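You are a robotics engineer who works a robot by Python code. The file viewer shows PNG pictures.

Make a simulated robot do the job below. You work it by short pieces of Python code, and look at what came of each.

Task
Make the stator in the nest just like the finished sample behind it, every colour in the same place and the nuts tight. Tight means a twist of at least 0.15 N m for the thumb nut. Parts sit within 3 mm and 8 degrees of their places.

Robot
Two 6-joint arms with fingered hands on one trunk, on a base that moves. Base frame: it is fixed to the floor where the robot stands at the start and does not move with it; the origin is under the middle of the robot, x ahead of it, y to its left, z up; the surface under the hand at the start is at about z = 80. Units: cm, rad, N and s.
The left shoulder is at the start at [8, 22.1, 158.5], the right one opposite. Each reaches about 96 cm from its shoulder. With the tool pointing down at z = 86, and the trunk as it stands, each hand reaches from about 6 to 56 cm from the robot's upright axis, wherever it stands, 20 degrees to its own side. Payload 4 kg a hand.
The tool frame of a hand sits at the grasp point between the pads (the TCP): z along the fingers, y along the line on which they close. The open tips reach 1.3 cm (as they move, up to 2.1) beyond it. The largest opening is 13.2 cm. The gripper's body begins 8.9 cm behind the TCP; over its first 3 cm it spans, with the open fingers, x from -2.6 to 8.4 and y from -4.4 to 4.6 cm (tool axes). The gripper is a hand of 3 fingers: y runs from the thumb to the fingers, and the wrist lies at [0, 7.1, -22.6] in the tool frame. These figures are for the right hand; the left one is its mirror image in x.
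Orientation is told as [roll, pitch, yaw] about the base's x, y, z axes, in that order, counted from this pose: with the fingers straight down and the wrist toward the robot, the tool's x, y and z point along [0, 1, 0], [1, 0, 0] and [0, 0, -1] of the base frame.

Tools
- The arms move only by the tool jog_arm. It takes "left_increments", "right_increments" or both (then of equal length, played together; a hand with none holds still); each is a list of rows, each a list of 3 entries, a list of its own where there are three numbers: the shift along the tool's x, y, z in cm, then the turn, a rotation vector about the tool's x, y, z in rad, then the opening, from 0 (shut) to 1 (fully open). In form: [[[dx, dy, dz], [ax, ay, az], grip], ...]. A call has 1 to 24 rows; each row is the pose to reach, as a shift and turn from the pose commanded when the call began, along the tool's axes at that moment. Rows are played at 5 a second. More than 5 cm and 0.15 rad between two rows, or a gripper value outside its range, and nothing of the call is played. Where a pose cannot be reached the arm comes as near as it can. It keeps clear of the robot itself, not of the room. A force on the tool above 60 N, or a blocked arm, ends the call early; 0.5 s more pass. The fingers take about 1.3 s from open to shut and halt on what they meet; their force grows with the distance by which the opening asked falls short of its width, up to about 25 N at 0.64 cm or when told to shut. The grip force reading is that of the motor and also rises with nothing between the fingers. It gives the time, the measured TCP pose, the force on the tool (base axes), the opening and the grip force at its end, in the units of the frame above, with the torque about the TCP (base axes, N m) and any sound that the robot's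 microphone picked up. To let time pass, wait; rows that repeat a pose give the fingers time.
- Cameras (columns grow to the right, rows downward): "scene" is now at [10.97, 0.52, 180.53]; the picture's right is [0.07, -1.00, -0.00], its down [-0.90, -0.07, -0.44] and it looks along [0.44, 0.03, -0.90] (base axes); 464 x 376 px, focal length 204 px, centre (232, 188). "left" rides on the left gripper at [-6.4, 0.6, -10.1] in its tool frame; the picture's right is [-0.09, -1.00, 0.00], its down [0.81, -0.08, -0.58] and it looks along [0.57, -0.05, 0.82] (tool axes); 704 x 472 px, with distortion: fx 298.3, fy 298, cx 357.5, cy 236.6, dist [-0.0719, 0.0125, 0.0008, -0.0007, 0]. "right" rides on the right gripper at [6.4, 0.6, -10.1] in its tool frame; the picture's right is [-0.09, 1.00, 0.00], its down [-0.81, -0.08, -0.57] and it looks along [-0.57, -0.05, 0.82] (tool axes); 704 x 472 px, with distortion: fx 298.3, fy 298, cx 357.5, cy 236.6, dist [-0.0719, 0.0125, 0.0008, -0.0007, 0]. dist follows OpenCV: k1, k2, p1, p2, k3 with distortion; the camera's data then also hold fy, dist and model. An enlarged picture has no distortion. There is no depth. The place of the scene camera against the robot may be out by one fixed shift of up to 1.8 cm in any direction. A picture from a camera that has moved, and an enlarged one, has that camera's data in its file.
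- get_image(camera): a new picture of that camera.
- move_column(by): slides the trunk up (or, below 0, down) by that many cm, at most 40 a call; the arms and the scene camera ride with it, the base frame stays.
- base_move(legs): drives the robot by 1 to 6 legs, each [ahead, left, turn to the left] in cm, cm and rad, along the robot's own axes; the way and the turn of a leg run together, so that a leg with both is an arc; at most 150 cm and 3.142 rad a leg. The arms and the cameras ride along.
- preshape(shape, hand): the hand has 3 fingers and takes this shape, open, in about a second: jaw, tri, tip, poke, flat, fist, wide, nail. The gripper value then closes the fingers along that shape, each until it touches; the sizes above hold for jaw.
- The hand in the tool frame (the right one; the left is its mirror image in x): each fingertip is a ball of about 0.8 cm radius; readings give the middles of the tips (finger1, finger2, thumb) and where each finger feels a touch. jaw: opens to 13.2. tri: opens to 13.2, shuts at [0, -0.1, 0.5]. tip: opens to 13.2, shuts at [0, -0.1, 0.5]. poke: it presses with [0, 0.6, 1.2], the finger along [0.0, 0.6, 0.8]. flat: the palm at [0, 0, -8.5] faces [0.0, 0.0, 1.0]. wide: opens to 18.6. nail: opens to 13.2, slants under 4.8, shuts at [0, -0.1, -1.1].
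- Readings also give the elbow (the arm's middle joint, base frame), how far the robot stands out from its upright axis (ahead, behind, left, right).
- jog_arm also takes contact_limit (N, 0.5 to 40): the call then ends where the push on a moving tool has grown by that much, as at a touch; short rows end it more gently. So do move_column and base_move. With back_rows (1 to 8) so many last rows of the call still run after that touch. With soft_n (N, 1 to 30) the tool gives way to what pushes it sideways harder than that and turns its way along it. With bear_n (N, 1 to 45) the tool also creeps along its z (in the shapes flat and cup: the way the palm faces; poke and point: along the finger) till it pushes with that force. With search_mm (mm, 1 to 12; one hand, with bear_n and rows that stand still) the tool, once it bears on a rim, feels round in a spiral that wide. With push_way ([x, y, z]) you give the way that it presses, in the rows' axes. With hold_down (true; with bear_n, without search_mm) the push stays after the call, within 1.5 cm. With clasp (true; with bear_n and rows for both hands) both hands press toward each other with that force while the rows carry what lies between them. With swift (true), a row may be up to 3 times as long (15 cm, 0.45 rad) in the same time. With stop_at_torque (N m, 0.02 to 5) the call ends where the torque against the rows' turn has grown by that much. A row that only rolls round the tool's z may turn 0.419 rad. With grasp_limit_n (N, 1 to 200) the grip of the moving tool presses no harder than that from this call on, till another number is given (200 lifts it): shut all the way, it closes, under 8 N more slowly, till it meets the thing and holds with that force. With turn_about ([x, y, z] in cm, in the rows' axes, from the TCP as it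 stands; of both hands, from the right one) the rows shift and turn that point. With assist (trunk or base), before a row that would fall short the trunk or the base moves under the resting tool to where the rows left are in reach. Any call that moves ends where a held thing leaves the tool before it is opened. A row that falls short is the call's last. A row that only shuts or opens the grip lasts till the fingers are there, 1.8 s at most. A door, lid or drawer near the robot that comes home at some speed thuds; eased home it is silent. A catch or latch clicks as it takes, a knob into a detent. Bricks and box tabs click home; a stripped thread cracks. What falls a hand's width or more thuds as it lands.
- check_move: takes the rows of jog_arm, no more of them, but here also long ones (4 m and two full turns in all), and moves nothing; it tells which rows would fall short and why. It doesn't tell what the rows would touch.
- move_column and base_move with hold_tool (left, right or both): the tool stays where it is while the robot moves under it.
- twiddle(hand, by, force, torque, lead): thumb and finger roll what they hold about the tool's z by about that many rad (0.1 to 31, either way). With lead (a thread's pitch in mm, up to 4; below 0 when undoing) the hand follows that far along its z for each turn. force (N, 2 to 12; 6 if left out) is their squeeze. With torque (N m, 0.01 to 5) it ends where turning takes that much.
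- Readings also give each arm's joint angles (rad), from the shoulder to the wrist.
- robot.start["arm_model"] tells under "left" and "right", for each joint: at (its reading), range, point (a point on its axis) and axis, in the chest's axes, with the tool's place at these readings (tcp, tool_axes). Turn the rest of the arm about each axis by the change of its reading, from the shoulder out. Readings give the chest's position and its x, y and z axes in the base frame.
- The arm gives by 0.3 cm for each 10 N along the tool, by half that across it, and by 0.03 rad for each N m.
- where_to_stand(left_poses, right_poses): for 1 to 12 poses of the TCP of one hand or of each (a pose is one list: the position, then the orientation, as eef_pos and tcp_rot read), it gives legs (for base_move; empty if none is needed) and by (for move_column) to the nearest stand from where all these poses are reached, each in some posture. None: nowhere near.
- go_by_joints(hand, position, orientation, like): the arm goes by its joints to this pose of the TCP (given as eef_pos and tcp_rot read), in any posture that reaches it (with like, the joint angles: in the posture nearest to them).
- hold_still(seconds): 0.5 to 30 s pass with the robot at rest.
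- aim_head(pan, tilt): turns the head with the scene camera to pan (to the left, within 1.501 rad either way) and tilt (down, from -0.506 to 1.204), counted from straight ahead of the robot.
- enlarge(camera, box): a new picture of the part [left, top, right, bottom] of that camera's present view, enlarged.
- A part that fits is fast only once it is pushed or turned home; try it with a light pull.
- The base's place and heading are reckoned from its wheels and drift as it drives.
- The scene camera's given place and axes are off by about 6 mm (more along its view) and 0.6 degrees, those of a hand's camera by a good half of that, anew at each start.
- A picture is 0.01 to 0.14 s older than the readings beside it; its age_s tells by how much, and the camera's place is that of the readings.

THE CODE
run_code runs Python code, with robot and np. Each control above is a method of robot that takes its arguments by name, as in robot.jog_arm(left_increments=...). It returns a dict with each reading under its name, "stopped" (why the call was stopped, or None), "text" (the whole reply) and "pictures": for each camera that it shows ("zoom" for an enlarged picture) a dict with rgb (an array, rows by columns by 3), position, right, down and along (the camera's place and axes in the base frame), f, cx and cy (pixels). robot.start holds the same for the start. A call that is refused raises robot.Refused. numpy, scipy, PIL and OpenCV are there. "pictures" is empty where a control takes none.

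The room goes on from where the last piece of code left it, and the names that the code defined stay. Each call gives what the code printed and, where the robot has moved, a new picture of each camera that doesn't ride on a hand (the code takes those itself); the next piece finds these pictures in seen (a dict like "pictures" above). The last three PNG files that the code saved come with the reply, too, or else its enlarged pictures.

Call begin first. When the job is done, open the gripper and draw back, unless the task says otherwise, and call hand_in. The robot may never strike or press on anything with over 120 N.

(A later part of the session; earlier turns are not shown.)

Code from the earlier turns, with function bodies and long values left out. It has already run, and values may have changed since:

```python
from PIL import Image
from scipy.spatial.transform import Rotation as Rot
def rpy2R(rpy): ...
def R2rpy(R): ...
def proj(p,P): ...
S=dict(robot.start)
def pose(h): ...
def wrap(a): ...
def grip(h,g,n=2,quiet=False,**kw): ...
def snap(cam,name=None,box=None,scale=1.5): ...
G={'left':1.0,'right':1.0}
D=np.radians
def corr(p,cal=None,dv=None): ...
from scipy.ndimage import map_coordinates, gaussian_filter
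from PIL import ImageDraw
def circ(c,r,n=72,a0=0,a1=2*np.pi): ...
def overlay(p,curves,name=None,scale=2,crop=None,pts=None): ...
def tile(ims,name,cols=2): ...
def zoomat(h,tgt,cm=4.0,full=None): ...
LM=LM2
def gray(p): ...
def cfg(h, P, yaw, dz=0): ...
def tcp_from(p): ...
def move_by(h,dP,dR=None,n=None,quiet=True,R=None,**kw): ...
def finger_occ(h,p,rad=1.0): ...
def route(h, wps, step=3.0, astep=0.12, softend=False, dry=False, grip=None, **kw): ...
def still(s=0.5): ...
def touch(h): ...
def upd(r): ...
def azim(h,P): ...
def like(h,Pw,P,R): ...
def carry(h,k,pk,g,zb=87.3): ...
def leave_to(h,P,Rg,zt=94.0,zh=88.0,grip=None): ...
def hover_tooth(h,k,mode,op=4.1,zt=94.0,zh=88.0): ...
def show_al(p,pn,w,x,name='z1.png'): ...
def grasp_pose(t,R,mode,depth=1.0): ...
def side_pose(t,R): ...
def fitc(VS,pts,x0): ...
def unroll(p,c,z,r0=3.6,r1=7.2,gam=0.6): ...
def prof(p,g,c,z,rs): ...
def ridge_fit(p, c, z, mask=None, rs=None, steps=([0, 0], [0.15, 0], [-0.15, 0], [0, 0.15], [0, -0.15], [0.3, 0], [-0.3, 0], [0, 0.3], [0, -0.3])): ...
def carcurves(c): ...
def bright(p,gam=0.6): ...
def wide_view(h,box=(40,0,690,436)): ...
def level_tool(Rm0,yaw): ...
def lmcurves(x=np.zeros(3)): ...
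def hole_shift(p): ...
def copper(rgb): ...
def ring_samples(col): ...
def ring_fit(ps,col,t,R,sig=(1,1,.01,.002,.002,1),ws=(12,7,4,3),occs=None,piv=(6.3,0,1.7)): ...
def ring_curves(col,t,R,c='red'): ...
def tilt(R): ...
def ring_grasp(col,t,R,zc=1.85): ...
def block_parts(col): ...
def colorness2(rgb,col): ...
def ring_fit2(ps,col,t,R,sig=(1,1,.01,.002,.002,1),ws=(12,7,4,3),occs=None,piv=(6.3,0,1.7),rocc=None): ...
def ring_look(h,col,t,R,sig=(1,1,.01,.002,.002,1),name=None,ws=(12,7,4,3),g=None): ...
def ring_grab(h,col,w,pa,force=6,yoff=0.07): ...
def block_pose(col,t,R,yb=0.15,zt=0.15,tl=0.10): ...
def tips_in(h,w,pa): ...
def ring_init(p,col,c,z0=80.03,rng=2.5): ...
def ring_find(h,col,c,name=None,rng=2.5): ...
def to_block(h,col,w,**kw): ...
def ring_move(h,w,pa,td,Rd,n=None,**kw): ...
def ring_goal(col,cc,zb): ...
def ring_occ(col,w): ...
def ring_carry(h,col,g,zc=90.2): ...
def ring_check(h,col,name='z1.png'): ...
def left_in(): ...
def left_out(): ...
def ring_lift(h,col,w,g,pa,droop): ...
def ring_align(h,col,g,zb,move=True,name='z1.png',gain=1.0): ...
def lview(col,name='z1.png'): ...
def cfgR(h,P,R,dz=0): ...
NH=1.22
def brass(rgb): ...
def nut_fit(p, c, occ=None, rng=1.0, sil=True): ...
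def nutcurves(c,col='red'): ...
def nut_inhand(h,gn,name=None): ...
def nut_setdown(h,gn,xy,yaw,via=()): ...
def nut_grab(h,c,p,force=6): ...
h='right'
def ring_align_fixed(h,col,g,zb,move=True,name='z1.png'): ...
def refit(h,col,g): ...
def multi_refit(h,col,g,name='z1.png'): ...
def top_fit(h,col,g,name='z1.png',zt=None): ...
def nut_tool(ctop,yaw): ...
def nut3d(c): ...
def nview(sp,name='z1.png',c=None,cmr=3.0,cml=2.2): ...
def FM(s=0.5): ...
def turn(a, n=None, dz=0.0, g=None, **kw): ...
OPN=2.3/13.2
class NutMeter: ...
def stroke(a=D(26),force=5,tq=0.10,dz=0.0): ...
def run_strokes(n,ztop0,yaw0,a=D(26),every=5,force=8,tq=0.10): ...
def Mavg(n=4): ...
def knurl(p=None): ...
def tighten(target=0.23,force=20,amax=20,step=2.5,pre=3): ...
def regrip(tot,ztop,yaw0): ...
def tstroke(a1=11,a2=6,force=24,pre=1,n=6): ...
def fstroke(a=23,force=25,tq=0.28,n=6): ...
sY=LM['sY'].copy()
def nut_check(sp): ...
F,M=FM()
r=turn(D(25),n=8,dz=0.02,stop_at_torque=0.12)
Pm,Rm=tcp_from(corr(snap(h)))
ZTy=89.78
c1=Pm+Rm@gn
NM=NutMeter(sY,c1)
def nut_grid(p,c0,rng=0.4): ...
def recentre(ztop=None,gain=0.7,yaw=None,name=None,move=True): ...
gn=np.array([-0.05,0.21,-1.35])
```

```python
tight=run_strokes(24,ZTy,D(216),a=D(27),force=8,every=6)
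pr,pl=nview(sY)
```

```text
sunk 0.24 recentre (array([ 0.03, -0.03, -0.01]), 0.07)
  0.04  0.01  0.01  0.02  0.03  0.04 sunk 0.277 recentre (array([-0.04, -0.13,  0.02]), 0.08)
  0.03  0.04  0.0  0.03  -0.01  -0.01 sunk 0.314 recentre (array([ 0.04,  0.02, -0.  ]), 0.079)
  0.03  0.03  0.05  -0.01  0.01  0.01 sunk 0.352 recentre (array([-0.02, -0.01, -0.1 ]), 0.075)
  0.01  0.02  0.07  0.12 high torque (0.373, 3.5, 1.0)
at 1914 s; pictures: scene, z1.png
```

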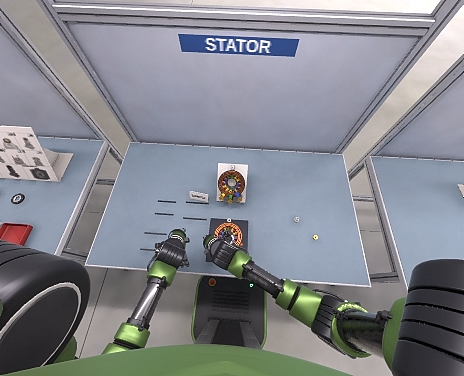

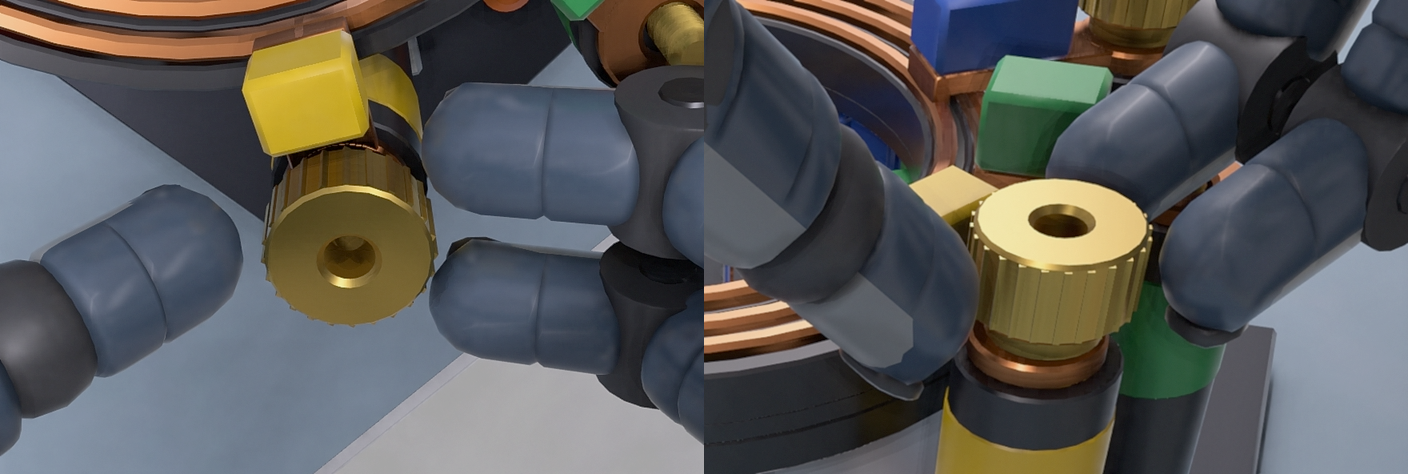

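```python
def knurl(p=None):
    Pm,Rm=tcp_from(corr(snap(h))); p=zoomat(h,Pm+Rm@gn,1.7); Pm,Rm=tcp_from(p); c,sc=nut_grid(p,Pm+Rm@gn,0.3)
    v=p['position'][:2]-c[:2]; a0=np.arctan2(v[1],v[0]); a=a0+np.radians(np.arange(-30,30,0.25)); g_=gray(p); prof=0
    for dz in np.arange(0.2,0.7,0.05):
        uv=proj(p,np.c_[c[0]+1.08*np.cos(a),c[1]+1.08*np.sin(a),0*a+c[2]-dz]); prof=prof+map_coordinates(g_,[uv[:,1],uv[:,0]],order=1)
    prof=prof-gaussian_filter(prof,20); z=(prof*np.exp(1j*24*a)*np.hanning(len(a))).sum()
    return round(float(np.degrees(np.angle(z))/24)%15,1),p
def fstroke(a=22,force=25,tq=0.28,n=6):
    k0=knurl()[0]; grip(h,0.0,n=2,quiet=True,grasp_limit_n=force); still(); y0=R2rpy(pose(h)[1])[2]
    r=turn(D(a),n=n,stop_at_torque=tq); M1=S[h+'_moment'][2]; dn=np.degrees(-wrap(R2rpy(pose(h)[1])[2]-y0)); m,F2=Mavg(4)
    print(' knurl0',k0,'turned',round(dn,1),'M',M1,'then',m,F2,'grip',S[h+'_grip_force'],r['stopped']); return m,dn
gn=np.array([-0.05,0.21,-1.38]); recentre(ZTy-0.39,yaw=D(216))
for i in range(4):
    m,tot=fstroke(); regrip(tot,ZTy-0.39,D(216))
    if m>0.24: break
pr,pl=nview(sY)
```

```text
knurl0 9.7 turned 21.8 M 0.13 then 0.083 [-0.8  1.5 -0.1] grip 25.2 None
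 knurl free 6.5 (0.354, 5.3, 1.0) (array([-0.08,  0.01, -0.2 ]), 0.069)
 knurl0 6.6 turned 21.6 M 0.1 then 0.116 [-0.1  1.4  0. ] grip 25.2 None
 knurl free 8.6 (0.361, 5.4, 0.99) (array([0.01, 0.05, 0.01]), 0.064)
 knurl0 8.8 turned 21.7 M 0.1 then 0.084 [1.6 1.9 0.1] grip 25.3 None
 knurl free 10.6 (0.351, 9.4, 0.98) (array([-0.06,  0.  ,  0.05]), 0.065)
 knurl0 11.0 turned 21.3 M 0.18 then 0.183 [ 1.3 -2.2 -2.8] grip 25.0 None
 knurl free 4.6 (0.361, 9.4, 0.99) (array([-0.01, -0.  ,  0.03]), 0.066)
at 1961 s; pictures: scene, z1.png
```

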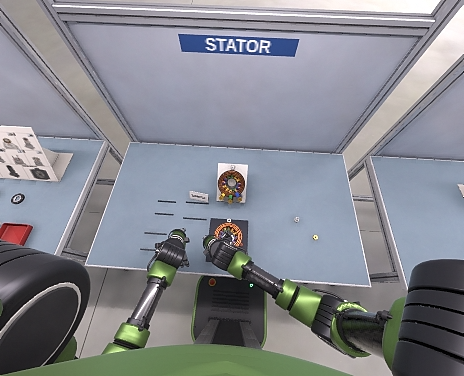

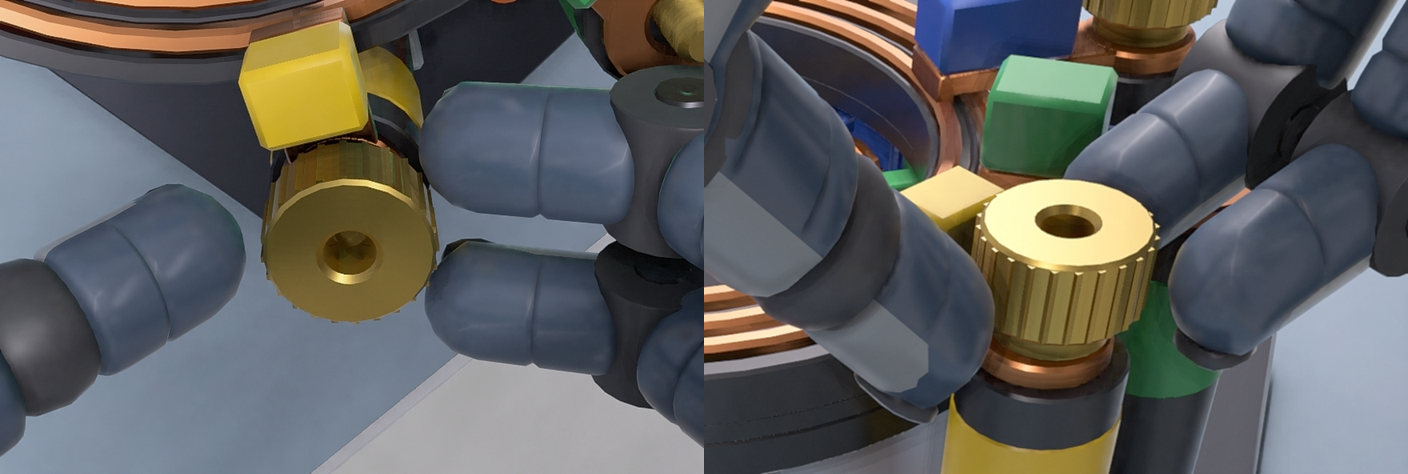

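```python
for i in range(4):
    m,tot=fstroke(); regrip(tot,ZTy-0.39,D(216))
    if m>0.25: break
pr,pl=nview(sY)
```

```text
knurl0 4.6 turned 21.7 M 0.21 then 0.204 [ 1.8 -1.9  0. ] grip 25.0 None
 knurl free 0.4 (0.352, 9.4, 0.98) (array([-0.05, -0.13,  0.09]), 0.074)
 knurl0 11.6 turned 21.5 M 0.24 then 0.248 [ 2.5 -0.7 -0. ] grip 25.3 None
 knurl free 9.7 (0.354, 9.4, 0.98) (array([ 0.02,  0.  , -0.  ]), 0.073)
 knurl0 9.6 turned 21.4 M 0.18 then 0.188 [-0.1 -0.9  0.1] grip 24.4 None
 knurl free 8.5 (0.356, 9.4, 0.98) (array([-0.05,  0.01, -0.06]), 0.067)
 knurl0 8.7 turned 21.5 M 0.23 then 0.189 [ 2.4 -1.4 -0.1] grip 25.2 None
 knurl free 7.6 (0.355, 9.4, 0.98) (array([ 0.04,  0.06, -0.03]), 0.071)
at 2006 s; pictures: scene, z1.png
```

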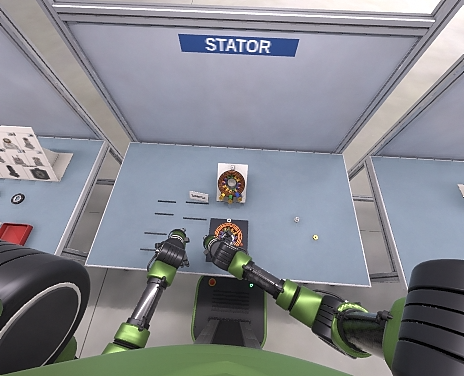

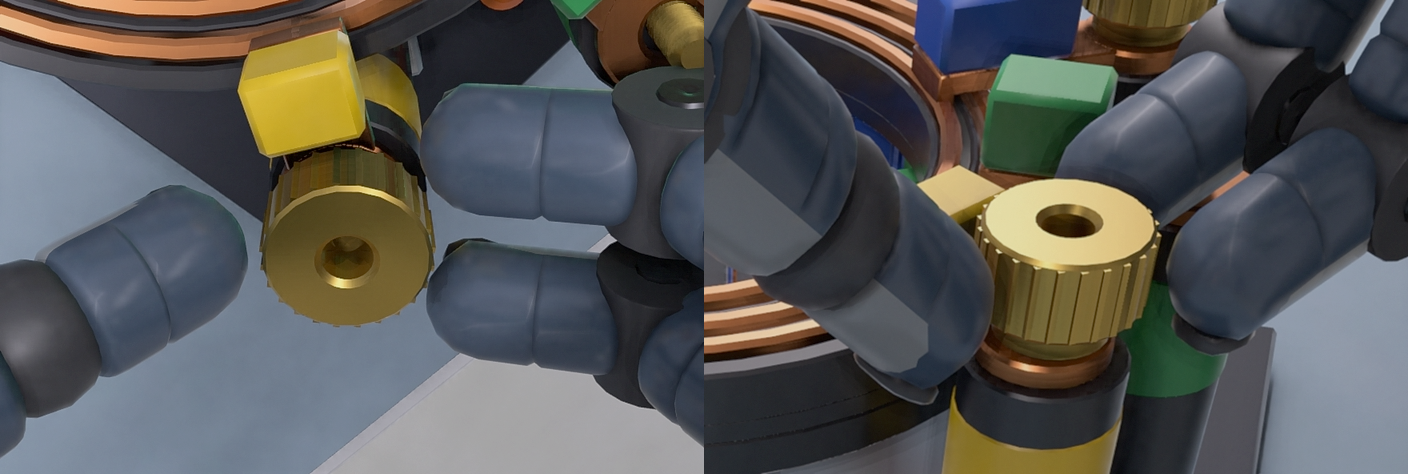

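```python
r=move_by(h,[0,0,3.5],n=6,contact_limit=3); still(); print(r['stopped'],touch(h))
c=np.array([53.2,-23.59,81.22])
for yw in (90,105,120,135): m_,x_=cfg(h,np.r_[c[:2],81.4],D(yw)); print(yw,round(m_,2),x_)
Pn,Rn=pose(h)
route(h,[(np.r_[Pn[:2],94.5],None),((54,8,94.5),D(170)),((56,-8,94),D(130)),((c[0],c[1],92),D(110))])
upd(robot.preshape(shape='tip',hand='right')); G[h]=1.0
grip(h,3.4/13.2,n=2,quiet=True)
route(h,[((c[0],c[1],86),D(110))]); still()
p=zoomat(h,c,3.0); c,inf=nut_fit(p,c,finger_occ(h,p),1.2); c2,sc=nut_grid(p,c); print(c,c2,sc,inf,S[h+'_joint angles'],S[h+'_fingertips'])
overlay(p,nutcurves(c2),'z1.png',1)
```

```text
None None
90 1.04 [ 0.335 -0.115  1.285 -0.763 -0.934 -1.704]
105 1.0 [ 0.376 -0.153  1.321 -0.695 -0.746 -1.981]
120 0.63 [ 0.432 -0.179  1.345 -0.508 -0.576 -2.373]
135 0.05 [ 0.498 -0.191  1.356 -0.136 -0.476 -2.949]
[ 53.44  -23.537  81.22 ] [ 53.44  -23.517  81.22 ] 0.079 {'sil': {'n': 41, 'med': 0.87, 'inl': 23}, 'bore': {'n': 60, 'med': 0.13, 'inl': 60}, 'd': array([0.06, 0.01])} [0.394, -0.232, 0.0, 1.539, -0.565, -0.796, -2.213] [[1.24, 2.5, 0.55], [-1.24, 2.55, 0.48], [-0.03, -2.59, 0.38]]
at 2018 s; pictures: scene, z1.png
```

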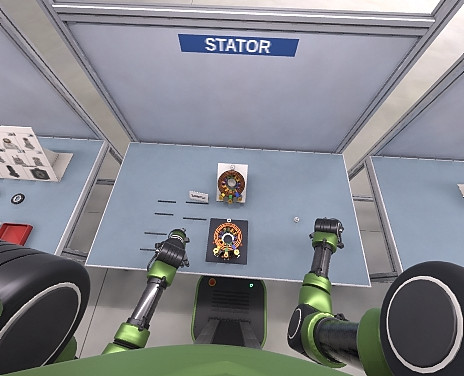

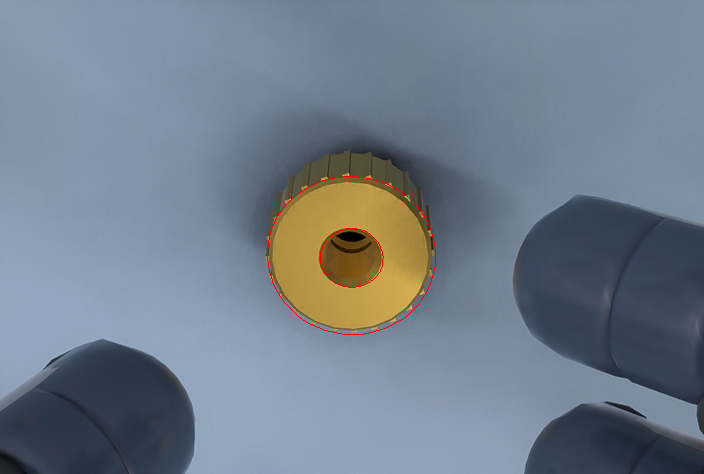

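```python
c=c2
Pm,Rm=tcp_from(p); Rg=rpy2R([0,0,R2rpy(Rm)[2]]); d=c-Rg@[0,0.22,0]-Pm
r=move_by(h,[d[0],d[1],83.5-Pm[2]],Rg@Rm.T,contact_limit=3); still()
p=zoomat(h,c,2.2); c,sc=nut_grid(p,c); Pm,Rm=tcp_from(p); d=c-Rg@[0,0.22,0]-Pm; print(d,sc)
r=move_by(h,[d[0]*.8,d[1]*.8,-1.2],contact_limit=3); assert not r['stopped']
r=move_by(h,[0,0,-1.2],n=12,contact_limit=3,quiet=False); still(); print(touch(h),S[h+'_mean force'])
assert pose(h)[0][2]<81.85
grip(h,0.0,n=3,grasp_limit_n=6); still(); print(S[h+'_mean force'])
p=zoomat(h,c,2.2); c,sc=nut_grid(p,c); Pm,Rm=tcp_from(p); gt=Rm.T@(c-Pm); print(' nut in tool',gt,sc)
move_by(h,[0,0,1.0],n=4); still(1.0); print(S[h+'_mean force'],touch(h))
Pm,Rm=tcp_from(corr(snap(h))); p=zoomat(h,Pm+Rm@gt,2.4); Pm,Rm=tcp_from(p); c,sc=nut_grid(p,Pm+Rm@gt); print(Rm.T@(c-Pm),sc)
overlay(p,nutcurves(c),'z1.png',1)
```

```text
[-0.015 -0.002 -2.224] 0.073
r t=2024 pos [ 53.41 -23.81  81.52] rpy [0.001 0.001 1.922] F [-0.6  1.1  1.9] M [-0.01  0.01  0.03] w 3.49 gf 0.0 q [ 0.4  -0.17  0.    1.34 -0.64 -0.68 -2.11] STOP: stopped in row 11 (right hand): the force on the tool changed by as much as was asked; the commanded pose now lies on the row's line, as far along as the tool got
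[[0.99, 2.53, 1.42], [-1.19, 2.56, 1.36], None] [-0.21, -0.11, 0.73]
r t=2027 pos [ 53.4  -23.81  81.36] rpy [0.003 0.001 1.922] F [-0.7  0.1  1.7] M [0.02 0.04 0.  ] w 1.48 gf 5.9 q [ 0.4  -0.17  0.    1.34 -0.65 -0.68 -2.11]
   tips [[1.26, 1.55, 0.51], [-1.2, 1.45, 0.47], [0.03, -1.55, 0.33]] {'right_touch': [[0.94, 1.12, 0.77], [-0.72, 0.94, 0.48], [0.14, -0.94, 0.38]]}
[-0.28, -0.08, 0.72]
 nut in tool [0.    0.2   0.256] 0.066
[0.04, 0.11, -0.18] [[0.76, 1.0, 0.54], [-0.69, 0.92, 0.51], [0.09, -0.93, 0.48]]
[0.009 0.203 0.256] 0.071
at 2029 s; pictures: scene, z1.png
```

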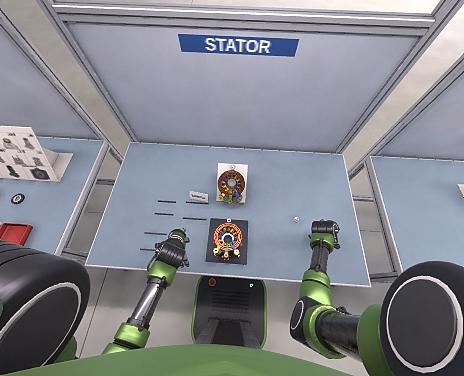

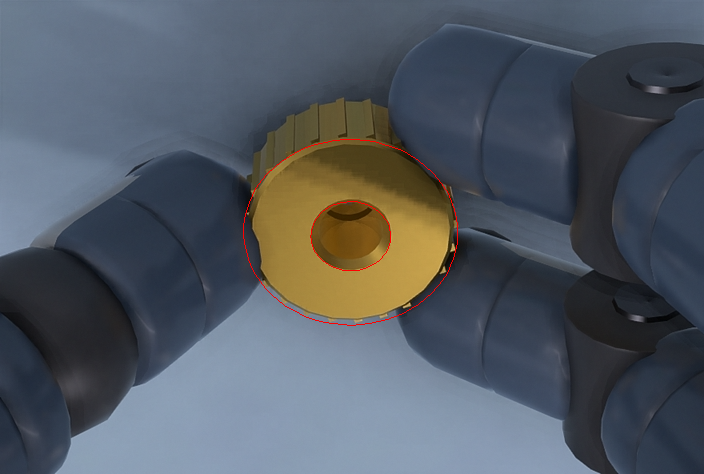

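```python
gn=np.array([0.0,0.2,0.26]); sG=LM['sG'].copy()
yl=D(153); Rl=Rot.from_rotvec(D(15)*np.array([np.cos(yl),np.sin(yl),0])).as_matrix()@rpy2R([0,0,yl]); print(Rl[:,2])
W_,fin,x=route('left',[((60,37,89.5),Rl)],dry=True); print(W_,x)
route('left',[((60,37,89.5),Rl)]); 
Pt,Rt=nut_tool(sG+[0,0,NH+2.0],D(114))
Pn,Rn=pose(h)
route(h,[(np.r_[Pn[:2],92],None),((54,-5,95),D(114)),(Pt+[0,0,2.5],Rt),(Pt,Rt)],step=2.0); still()
print(S[h+'_mean force'],touch(h),S[h+'_joint angles'])
def nut_check(sp,cmr=4.0):
    Pm,Rm=tcp_from(corr(snap(h))); p=zoomat(h,Pm+Rm@gn,2.4); Pm,Rm=tcp_from(p); c1,sc=nut_grid(p,Pm+Rm@gn); print(' in hand',Rm.T@(c1-Pm),sc)
    pr=zoomat(h,sp+[0,0,0.8],cmr); pl=zoomat('left',sp+[0,0,0.8],2.5)
    studs=[(circ(LM[k],0.17),'lime') for k in ('sG',)]
    cs=[(circ(c1,0.41),'red'),(np.array([c1,np.r_[c1[:2],sp[2]]]),'red'),(circ(np.r_[c1[:2],sp[2]],0.17),'red')]
    tile([overlay(bright(q,0.8),cs+studs,None,1) for q in (pr,pl)],'z1.png'); print(c1-sp); return c1,pr,pl
c1,pr,pl=nut_check(sG)
```

```text
[-0.118 -0.231 -0.966]
0.03713000000000011 [ 0.371 -0.421  1.765  0.71  -0.993  2.295]
[0.2, 0.18, -0.12] [[0.72, 0.9, 0.53], [-0.69, 0.87, 0.51], [0.03, -0.88, 0.43]] [-1.175, -0.112, 0.0, 1.635, -0.602, -1.881, -1.082]
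 in hand [0.03 0.18 0.26] 0.083
[0.302 0.015 3.566]
at 2049 s; pictures: scene, z1.png
```

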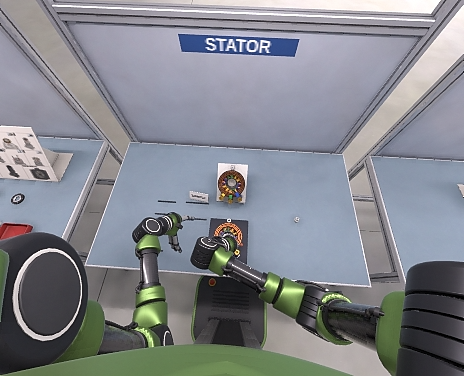

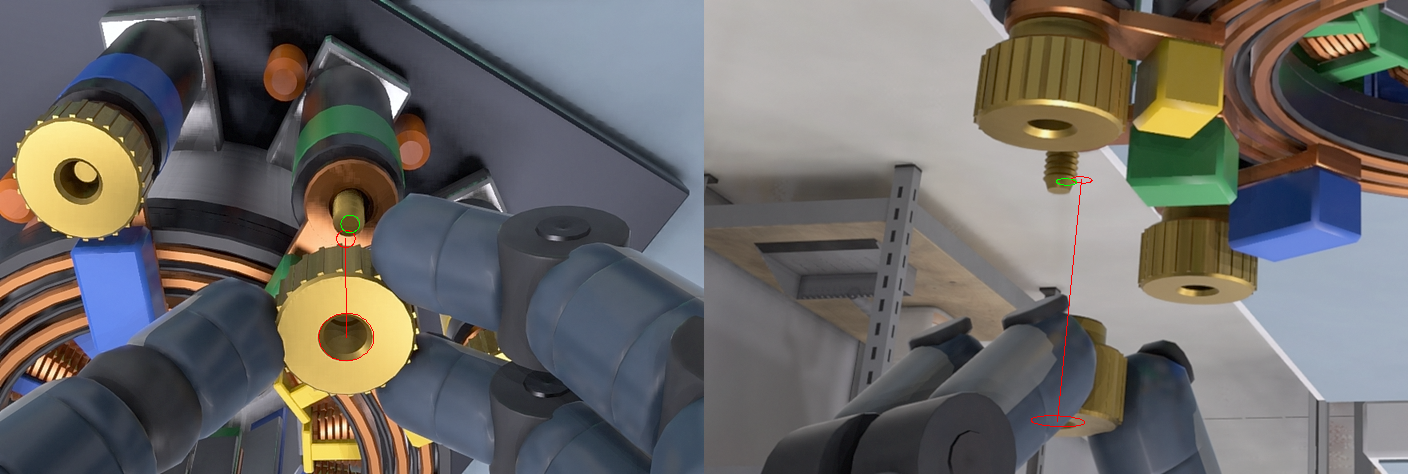

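```python
move_by(h,[-0.32,0.0,-1.8],n=4,contact_limit=3); still(); print(pose(h)[0],S[h+'_mean force'],touch(h))
c1,pr,pl=nut_check(sG)
```

```text
[49.18 19.79 90.86] [-0.16, -0.25, -0.07] [[0.82, 0.95, 0.52], [-0.75, 0.91, 0.46], [0.06, -0.89, 0.34]]
 in hand [0.03 0.18 0.26] 0.084
[-0.201  0.002  1.712]
at 2051 s; pictures: scene, z1.png
```

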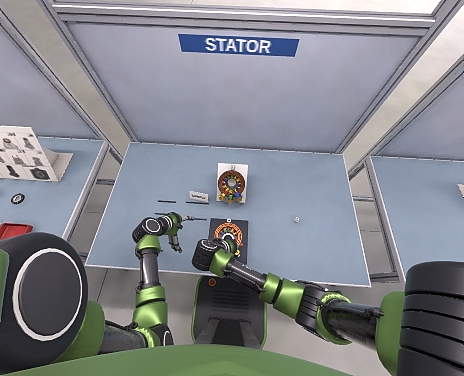

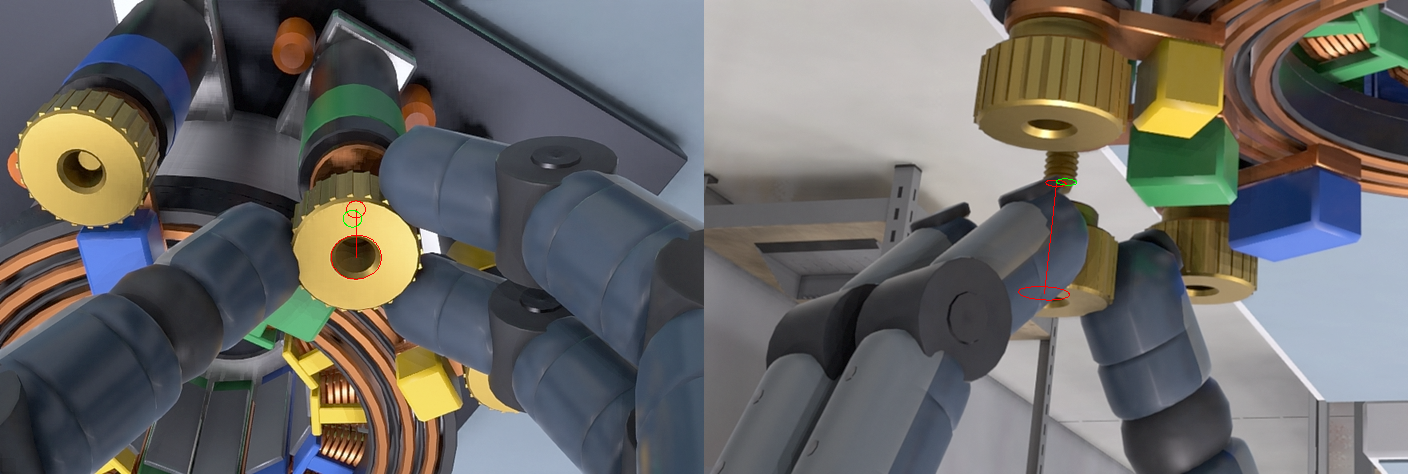

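```python
move_by(h,[0.09,0.0,-0.2],n=2,contact_limit=3); still()
r=move_by(h,[0,0,-1.0],n=20,contact_limit=2.5); still(); print(pose(h)[0],S[h+'_mean force'],touch(h),S[h+'_moment'])
pr,pl=nview(sG)
```

```text
r t=2055 pos [49.17 19.79 90.01] rpy [-0.002 -0.005  1.983] F [-0.1 -1.7 -1.1] M [0.03 0.03 0.02] w 1.42 gf 6.1 q [-1.18 -0.1   0.    1.55 -0.59 -1.82 -1.03] STOP: stopped in row 12 (right hand): the force on the tool changed by as much as was asked; the commanded pose now lies on the row's line, as far along as the tool got
[49.17 19.79 90.01] [0.14, -1.07, -0.56] [[0.84, 0.97, 0.63], [-0.69, 0.93, 0.45], [0.0, -0.89, 0.33]] [0.02, -0.01, -0.01]
at 2056 s; pictures: scene, z1.png
```

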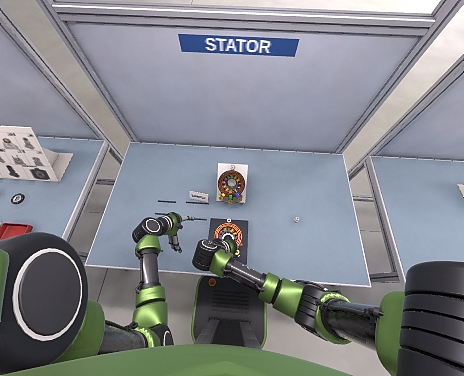

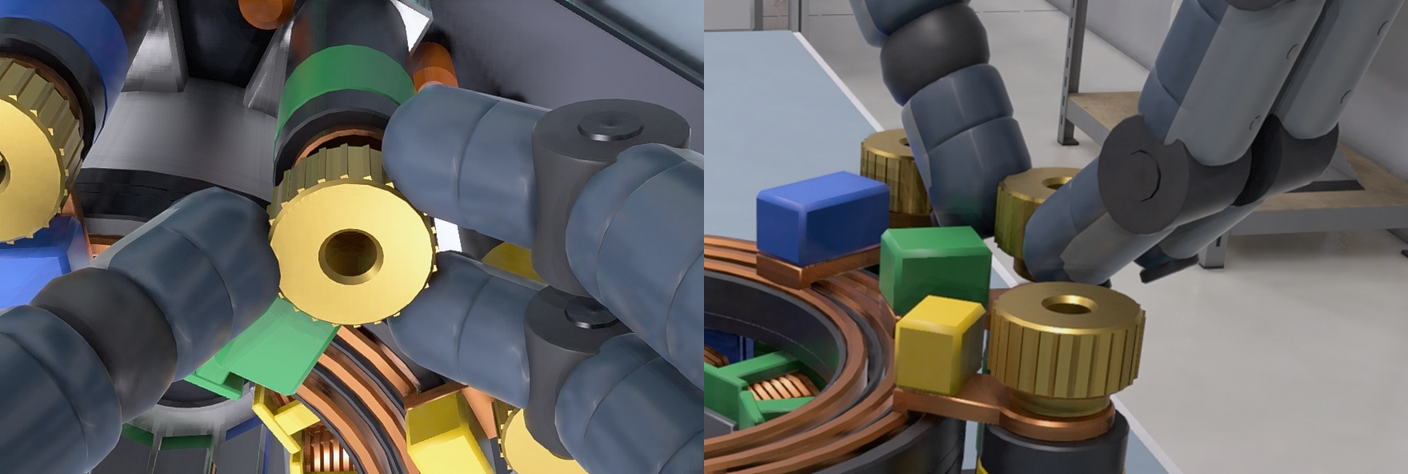

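```python
r=move_by(h,[0,-0.03,-0.12],n=4,contact_limit=3); print(FM(),pose(h)[0])
r=turn(D(24),n=8,dz=0.0,stop_at_torque=0.12); print(r['stopped'],FM(),touch(h),np.degrees(R2rpy(pose(h)[1])),S[h+'_joint angles'])
pr,pl=nview(sG,'z2.png')
grip(h,OPN,n=2,quiet=True); still(); print(touch(h)); turn(-D(24),n=4); still(); print(touch(h))
pr,pl=nview(sG)
```

```text
(array([-1.58,  0.92,  0.08]), array([0.03, 0.  , 0.  ])) [49.19 19.76 89.99]
None (array([-0.91,  0.91,  0.96]), array([ 0.  , -0.01,  0.04])) [[0.88, 1.05, 0.48], [-0.66, 0.98, 0.51], [0.0, -0.91, 0.32]] [ 0.115 -0.172 89.668] [-1.122, -0.047, 0.0, 1.489, -0.431, -1.998, -0.705]
None
None
at 2063 s; pictures: scene, z2.png, z1.png
```

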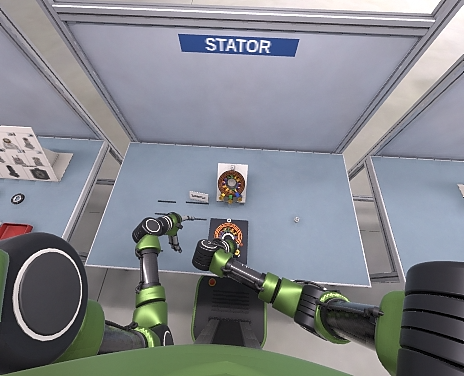

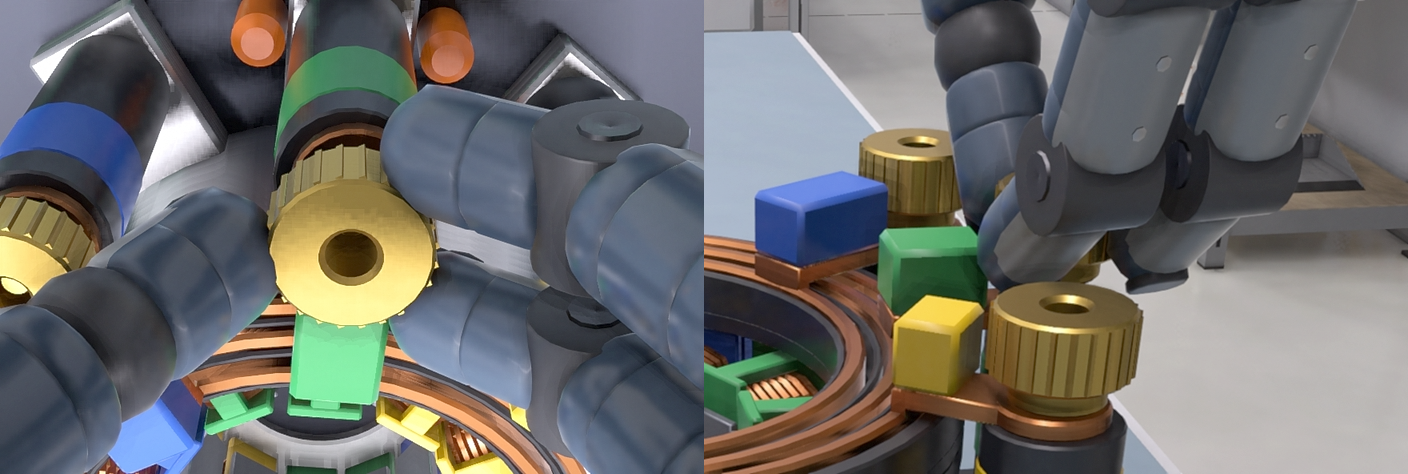

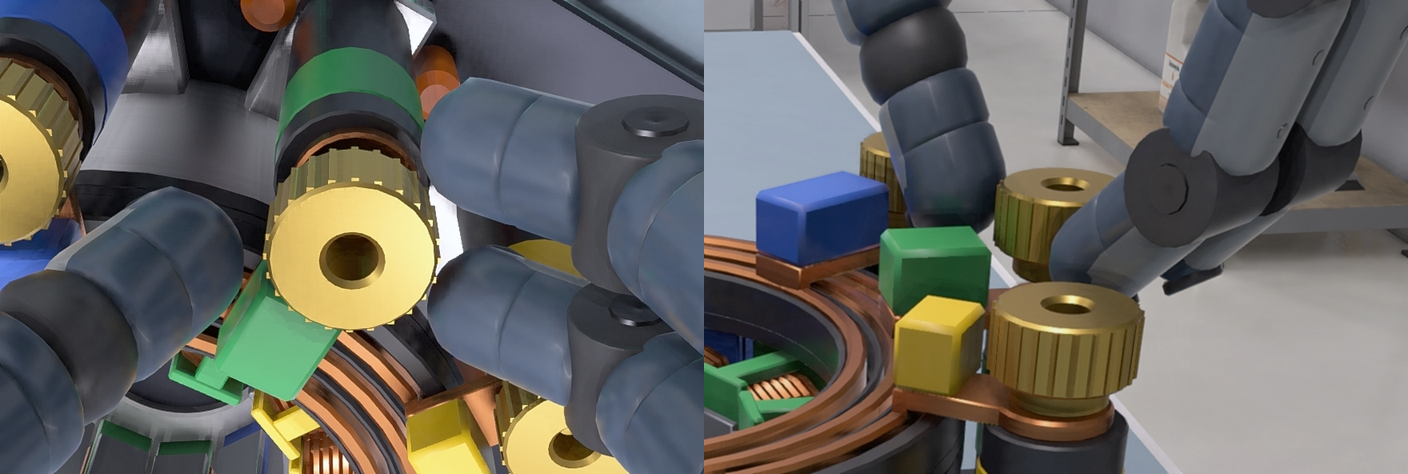

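```python
ZTg=89.75
NM=NutMeter(sG,np.r_[sG[:2],ZTg])
# take the bore by hand: the darkest spot of the brass top
p_=NM.p0; u,v=proj(p_,np.r_[sG[:2],ZTg])[0]; print(u,v,NM.uv,NM.k)
NM.a,NM.b=int(0.45*NM.k),int(0.16*NM.k); NM.T=gray(p_)[NM.uv[1]-NM.b:NM.uv[1]+NM.b,NM.uv[0]-NM.a:NM.uv[0]+NM.a].astype(np.float32)
im=Image.fromarray(np.asarray(p_['rgb']).astype(np.uint8)); ImageDraw.Draw(im).rectangle([NM.uv[0]-NM.a,NM.uv[1]-NM.b,NM.uv[0]+NM.a,NM.uv[1]+NM.b],outline='red'); im.save('z1.png'); print(NM.read())
```

```text
351.36185521462596 266.8996998482546 [350 242] 55.08445331673159
(-0.0, 0.0, 1.0)
at 2063 s; pictures: z1.png
```

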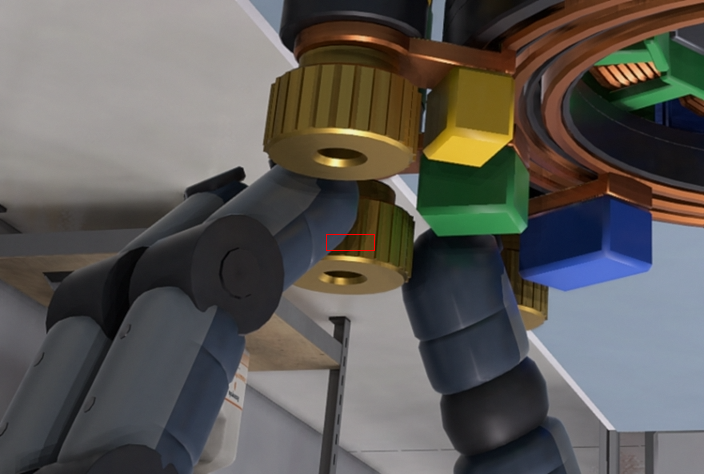

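```python
NM.uv=np.array([346,280]); NM.a,NM.b=30,13; NM.T=gray(p_)[NM.uv[1]-NM.b:NM.uv[1]+NM.b,NM.uv[0]-NM.a:NM.uv[0]+NM.a].astype(np.float32); print(NM.read())
tight=run_strokes(22,ZTg,D(116),a=D(26),force=7,every=6)
pr,pl=nview(sG)
```

```text
(0.0, 0.0, 1.0)
 sunk 0.0 recentre (array([ 0.09,  0.03, -0.  ]), 0.071)
  0.02  0.06  0.0  0.0  0.01  0.04 sunk 0.039 recentre (array([ 0.05, -0.06, -0.08]), 0.072)
  0.0  0.01  0.05  0.03  0.03  0.01 sunk 0.087 recentre (array([ 0.06,  0.03, -0.13]), 0.07)
  0.02  0.01  0.03  0.05  0.03  0.08 sunk 0.123 recentre (array([-0.13,  0.03,  0.07]), 0.078)
  0.01  -0.01  0.03  0.04 sunk (0.14, 1.9, 0.99)
at 2172 s; pictures: scene, z1.png
```

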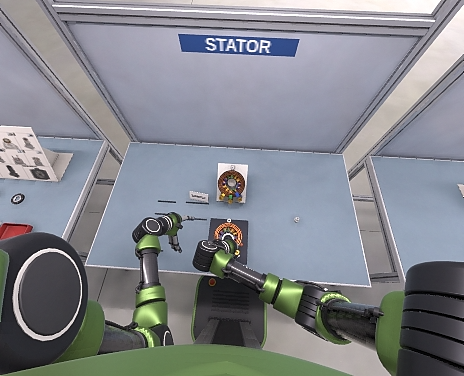

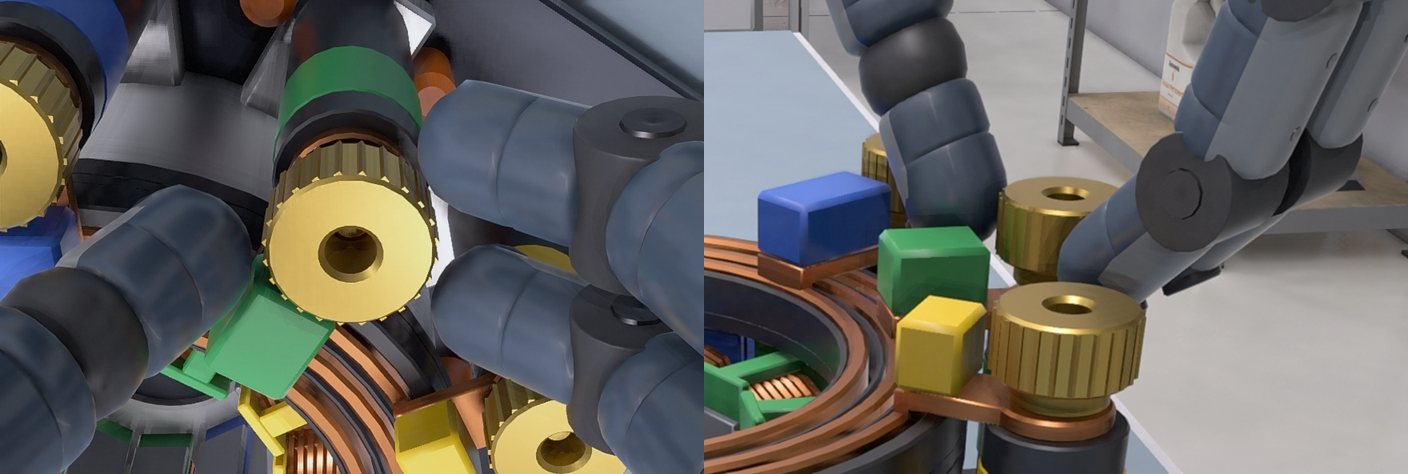

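```python
tight=run_strokes(26,ZTg,D(115.5),a=D(25.5),force=7,every=6)
pr,pl=nview(sG)
```

```text
sunk 0.14 recentre (array([-0.  , -0.  , -0.06]), 0.072)
  -0.02  0.02  0.03  0.04  0.03  0.03 sunk 0.182 recentre (array([ 0.  , -0.02, -0.08]), 0.072)
  0.02  0.01  0.01  0.01  -0.01  0.01 sunk 0.232 recentre (array([ 0.02,  0.02, -0.03]), 0.073)
  0.04  0.03  0.02  0.04  0.06  0.0 sunk 0.267 recentre (array([-0.  , -0.05, -0.1 ]), 0.072)
  0.0  0.03  -0.01  0.03  -0.01  0.01 sunk 0.307 recentre (array([ 0.01,  0.08, -0.07]), 0.072)
  0.0  0.01 sunk (0.316, 2.2, 0.98)
at 2300 s; pictures: scene, z1.png
```

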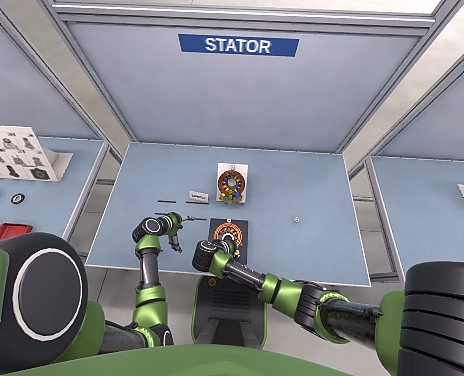

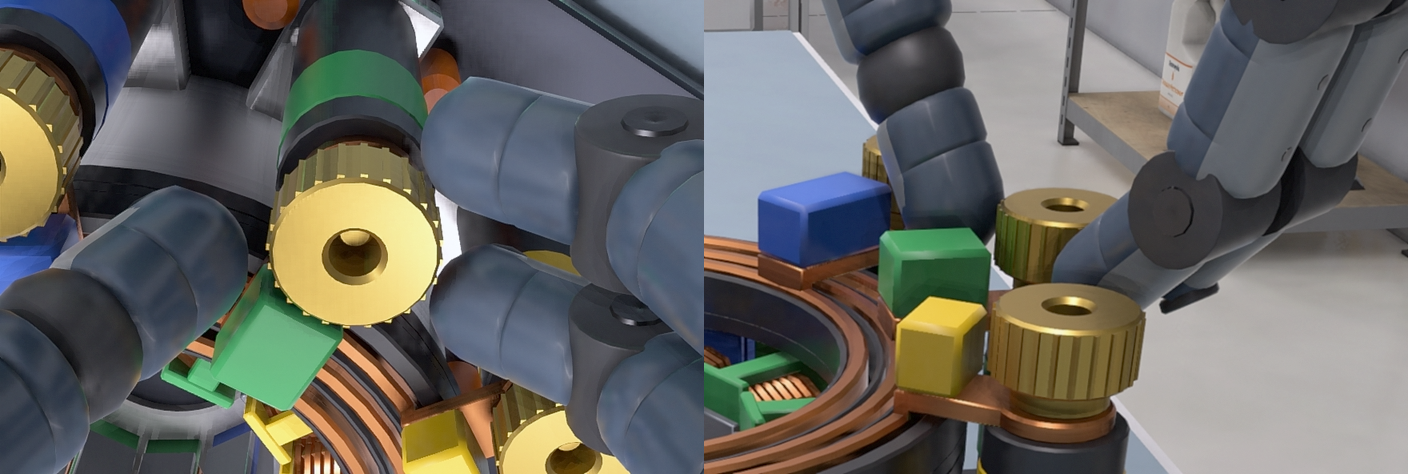

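```python
tight=run_strokes(22,ZTg,D(115),a=D(25),force=8,every=6)
print(FM(),np.degrees(R2rpy(pose(h)[1])),S[h+'_grip_width'])
pr,pl=nview(sG)
```

```text
sunk 0.316 recentre (array([-0.  ,  0.08, -0.06]), 0.069)
  0.05  0.04  0.01  0.02  0.01  0.0 sunk 0.358 recentre (array([-0.03, -0.03,  0.05]), 0.074)
  0.02  0.02  0.02  0.03  0.01  0.03 sunk 0.395 recentre (array([ 0.12, -0.01, -0.16]), 0.067)
  0.03  0.01  0.03  0.0716 {'stop': 'stopped in row 4 (right hand): the torque grew by the amount asked; the commanded pose is now the measured one', 'done': np.float64(24.2), 'Mz': 0.1, 'F': [1.0, -2.9, -0.6]} (0.321, 9.9, 0.4)
(array([ 0.66, -2.27,  0.49]), array([ 0.01, -0.02,  0.09])) [ 0.286 -0.458 90.585] 0.99
at 2382 s; pictures: scene, z1.png
```

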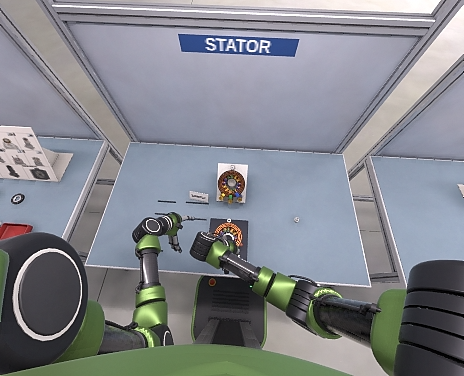

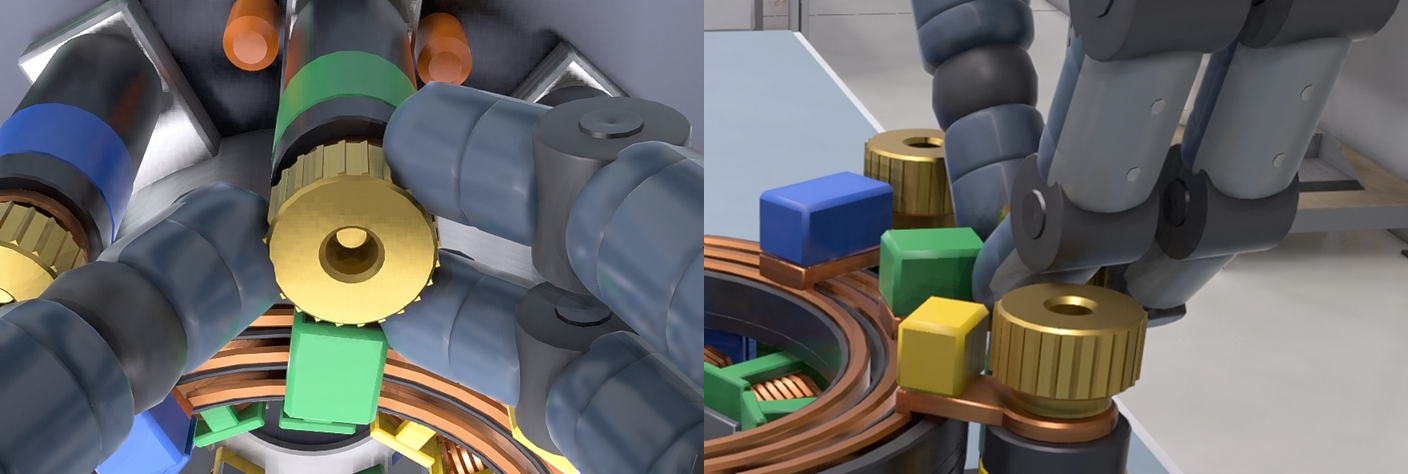

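```python
def regrip2(yaw0,ztop):
    turn(-D(3),n=2); grip(h,OPN,n=2,quiet=True); a=wrap(R2rpy(pose(h)[1])[2]-yaw0); turn(a,n=3); still(); print(' knurl free',knurl()[0],recentre(ztop,yaw=yaw0),touch(h))
ZG=ZTg-0.43
regrip2(D(113),ZG)
for i in range(5):
    m,tot=fstroke(19,tq=0.25,n=8); print('   ',touch(h)); regrip2(D(113),ZG)
    if m>0.22: break
pr,pl=nview(sG)
```

```text
knurl free 0.8 (array([-0.01,  0.02, -0.03]), 0.072) None
 knurl0 0.7 turned 18.7 M 0.13 then 0.126 [ 0.7 -1.6 -0.1] grip 25.0 None
    [[0.97, 1.07, 0.41], [-0.65, 0.82, 0.43], [0.12, -0.84, 0.35]]
 knurl free 1.5 (array([ 0.  , -0.01, -0.13]), 0.066) None
 knurl0 2.8 turned 18.4 M 0.16 then 0.147 [ 1.2 -3.  -0. ] grip 25.6 None
    [[0.81, 1.09, 0.5], [-0.72, 0.73, 0.47], [0.16, -0.75, 0.36]]
 knurl free 4.3 (array([ 0.08, -0.03,  0.02]), 0.068) None
 knurl0 3.8 turned 18.3 M 0.17 then 0.16 [ 0.2 -1.7  0.1] grip 25.5 None
    [[0.8, 1.05, 0.52], [-0.77, 0.85, 0.51], [-0.01, -0.81, 0.29]]
 knurl free 7.5 (array([0.02, 0.07, 0.03]), 0.067) None
 knurl0 7.5 turned 18.6 M 0.24 then 0.238 [ 0.7 -2.4 -0.1] grip 24.7 None
    [[0.88, 1.12, 0.52], [-0.84, 0.8, 0.43], [0.1, -0.69, 0.38]]
 knurl free 14.0 (array([-0.15,  0.04,  0.06]), 0.073) None
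at 2432 s; pictures: scene, z1.png
```

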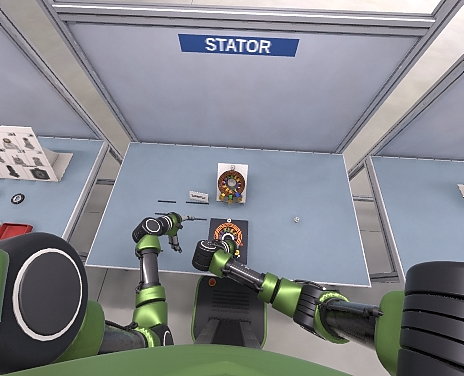

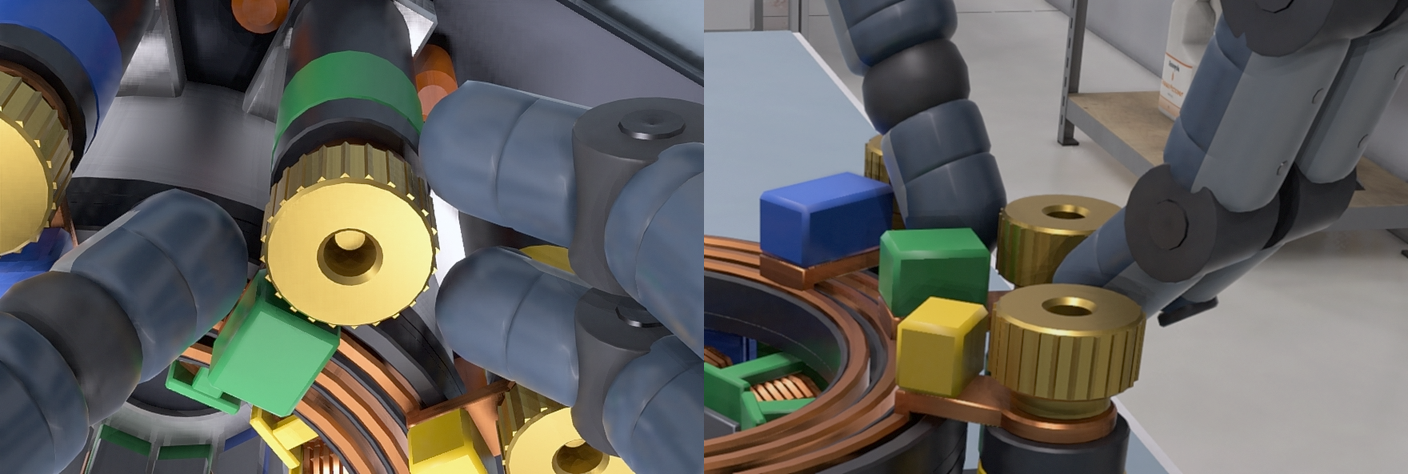

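```python
def probe(steps=(8,4,4),force=25):
    k0=knurl()[0]; grip(h,0.0,n=2,quiet=True,grasp_limit_n=force); still(); out=[('g',Mavg(2)[0],knurl()[0])]
    for a in steps:
        r=turn(D(a),n=max(2,int(a/2)),stop_at_torque=0.25); m,F=Mavg(4); out.append((m,F.tolist(),knurl()[0]))
        if r['stopped'] or m>0.24: break
    print(' knurl0',k0,out,S[h+'_grip_force']); return out[-1][0]
m=probe(); regrip2(D(113),ZG)
```

```text
knurl0 14.3 [('g', -0.004, 12.9), (0.141, [0.6, -1.3, -0.2], 11.7), (0.175, [-2.5, -1.0, 0.1], 13.1), (0.172, [-2.5, -1.0, 0.2], 10.2)] 24.3
 knurl free 11.5 (array([-0.01, -0.04,  0.07]), 0.071) None
at 2449 s; pictures: scene, 3835_zoom.png, 3842_zoom.png, 3845_zoom.png
```

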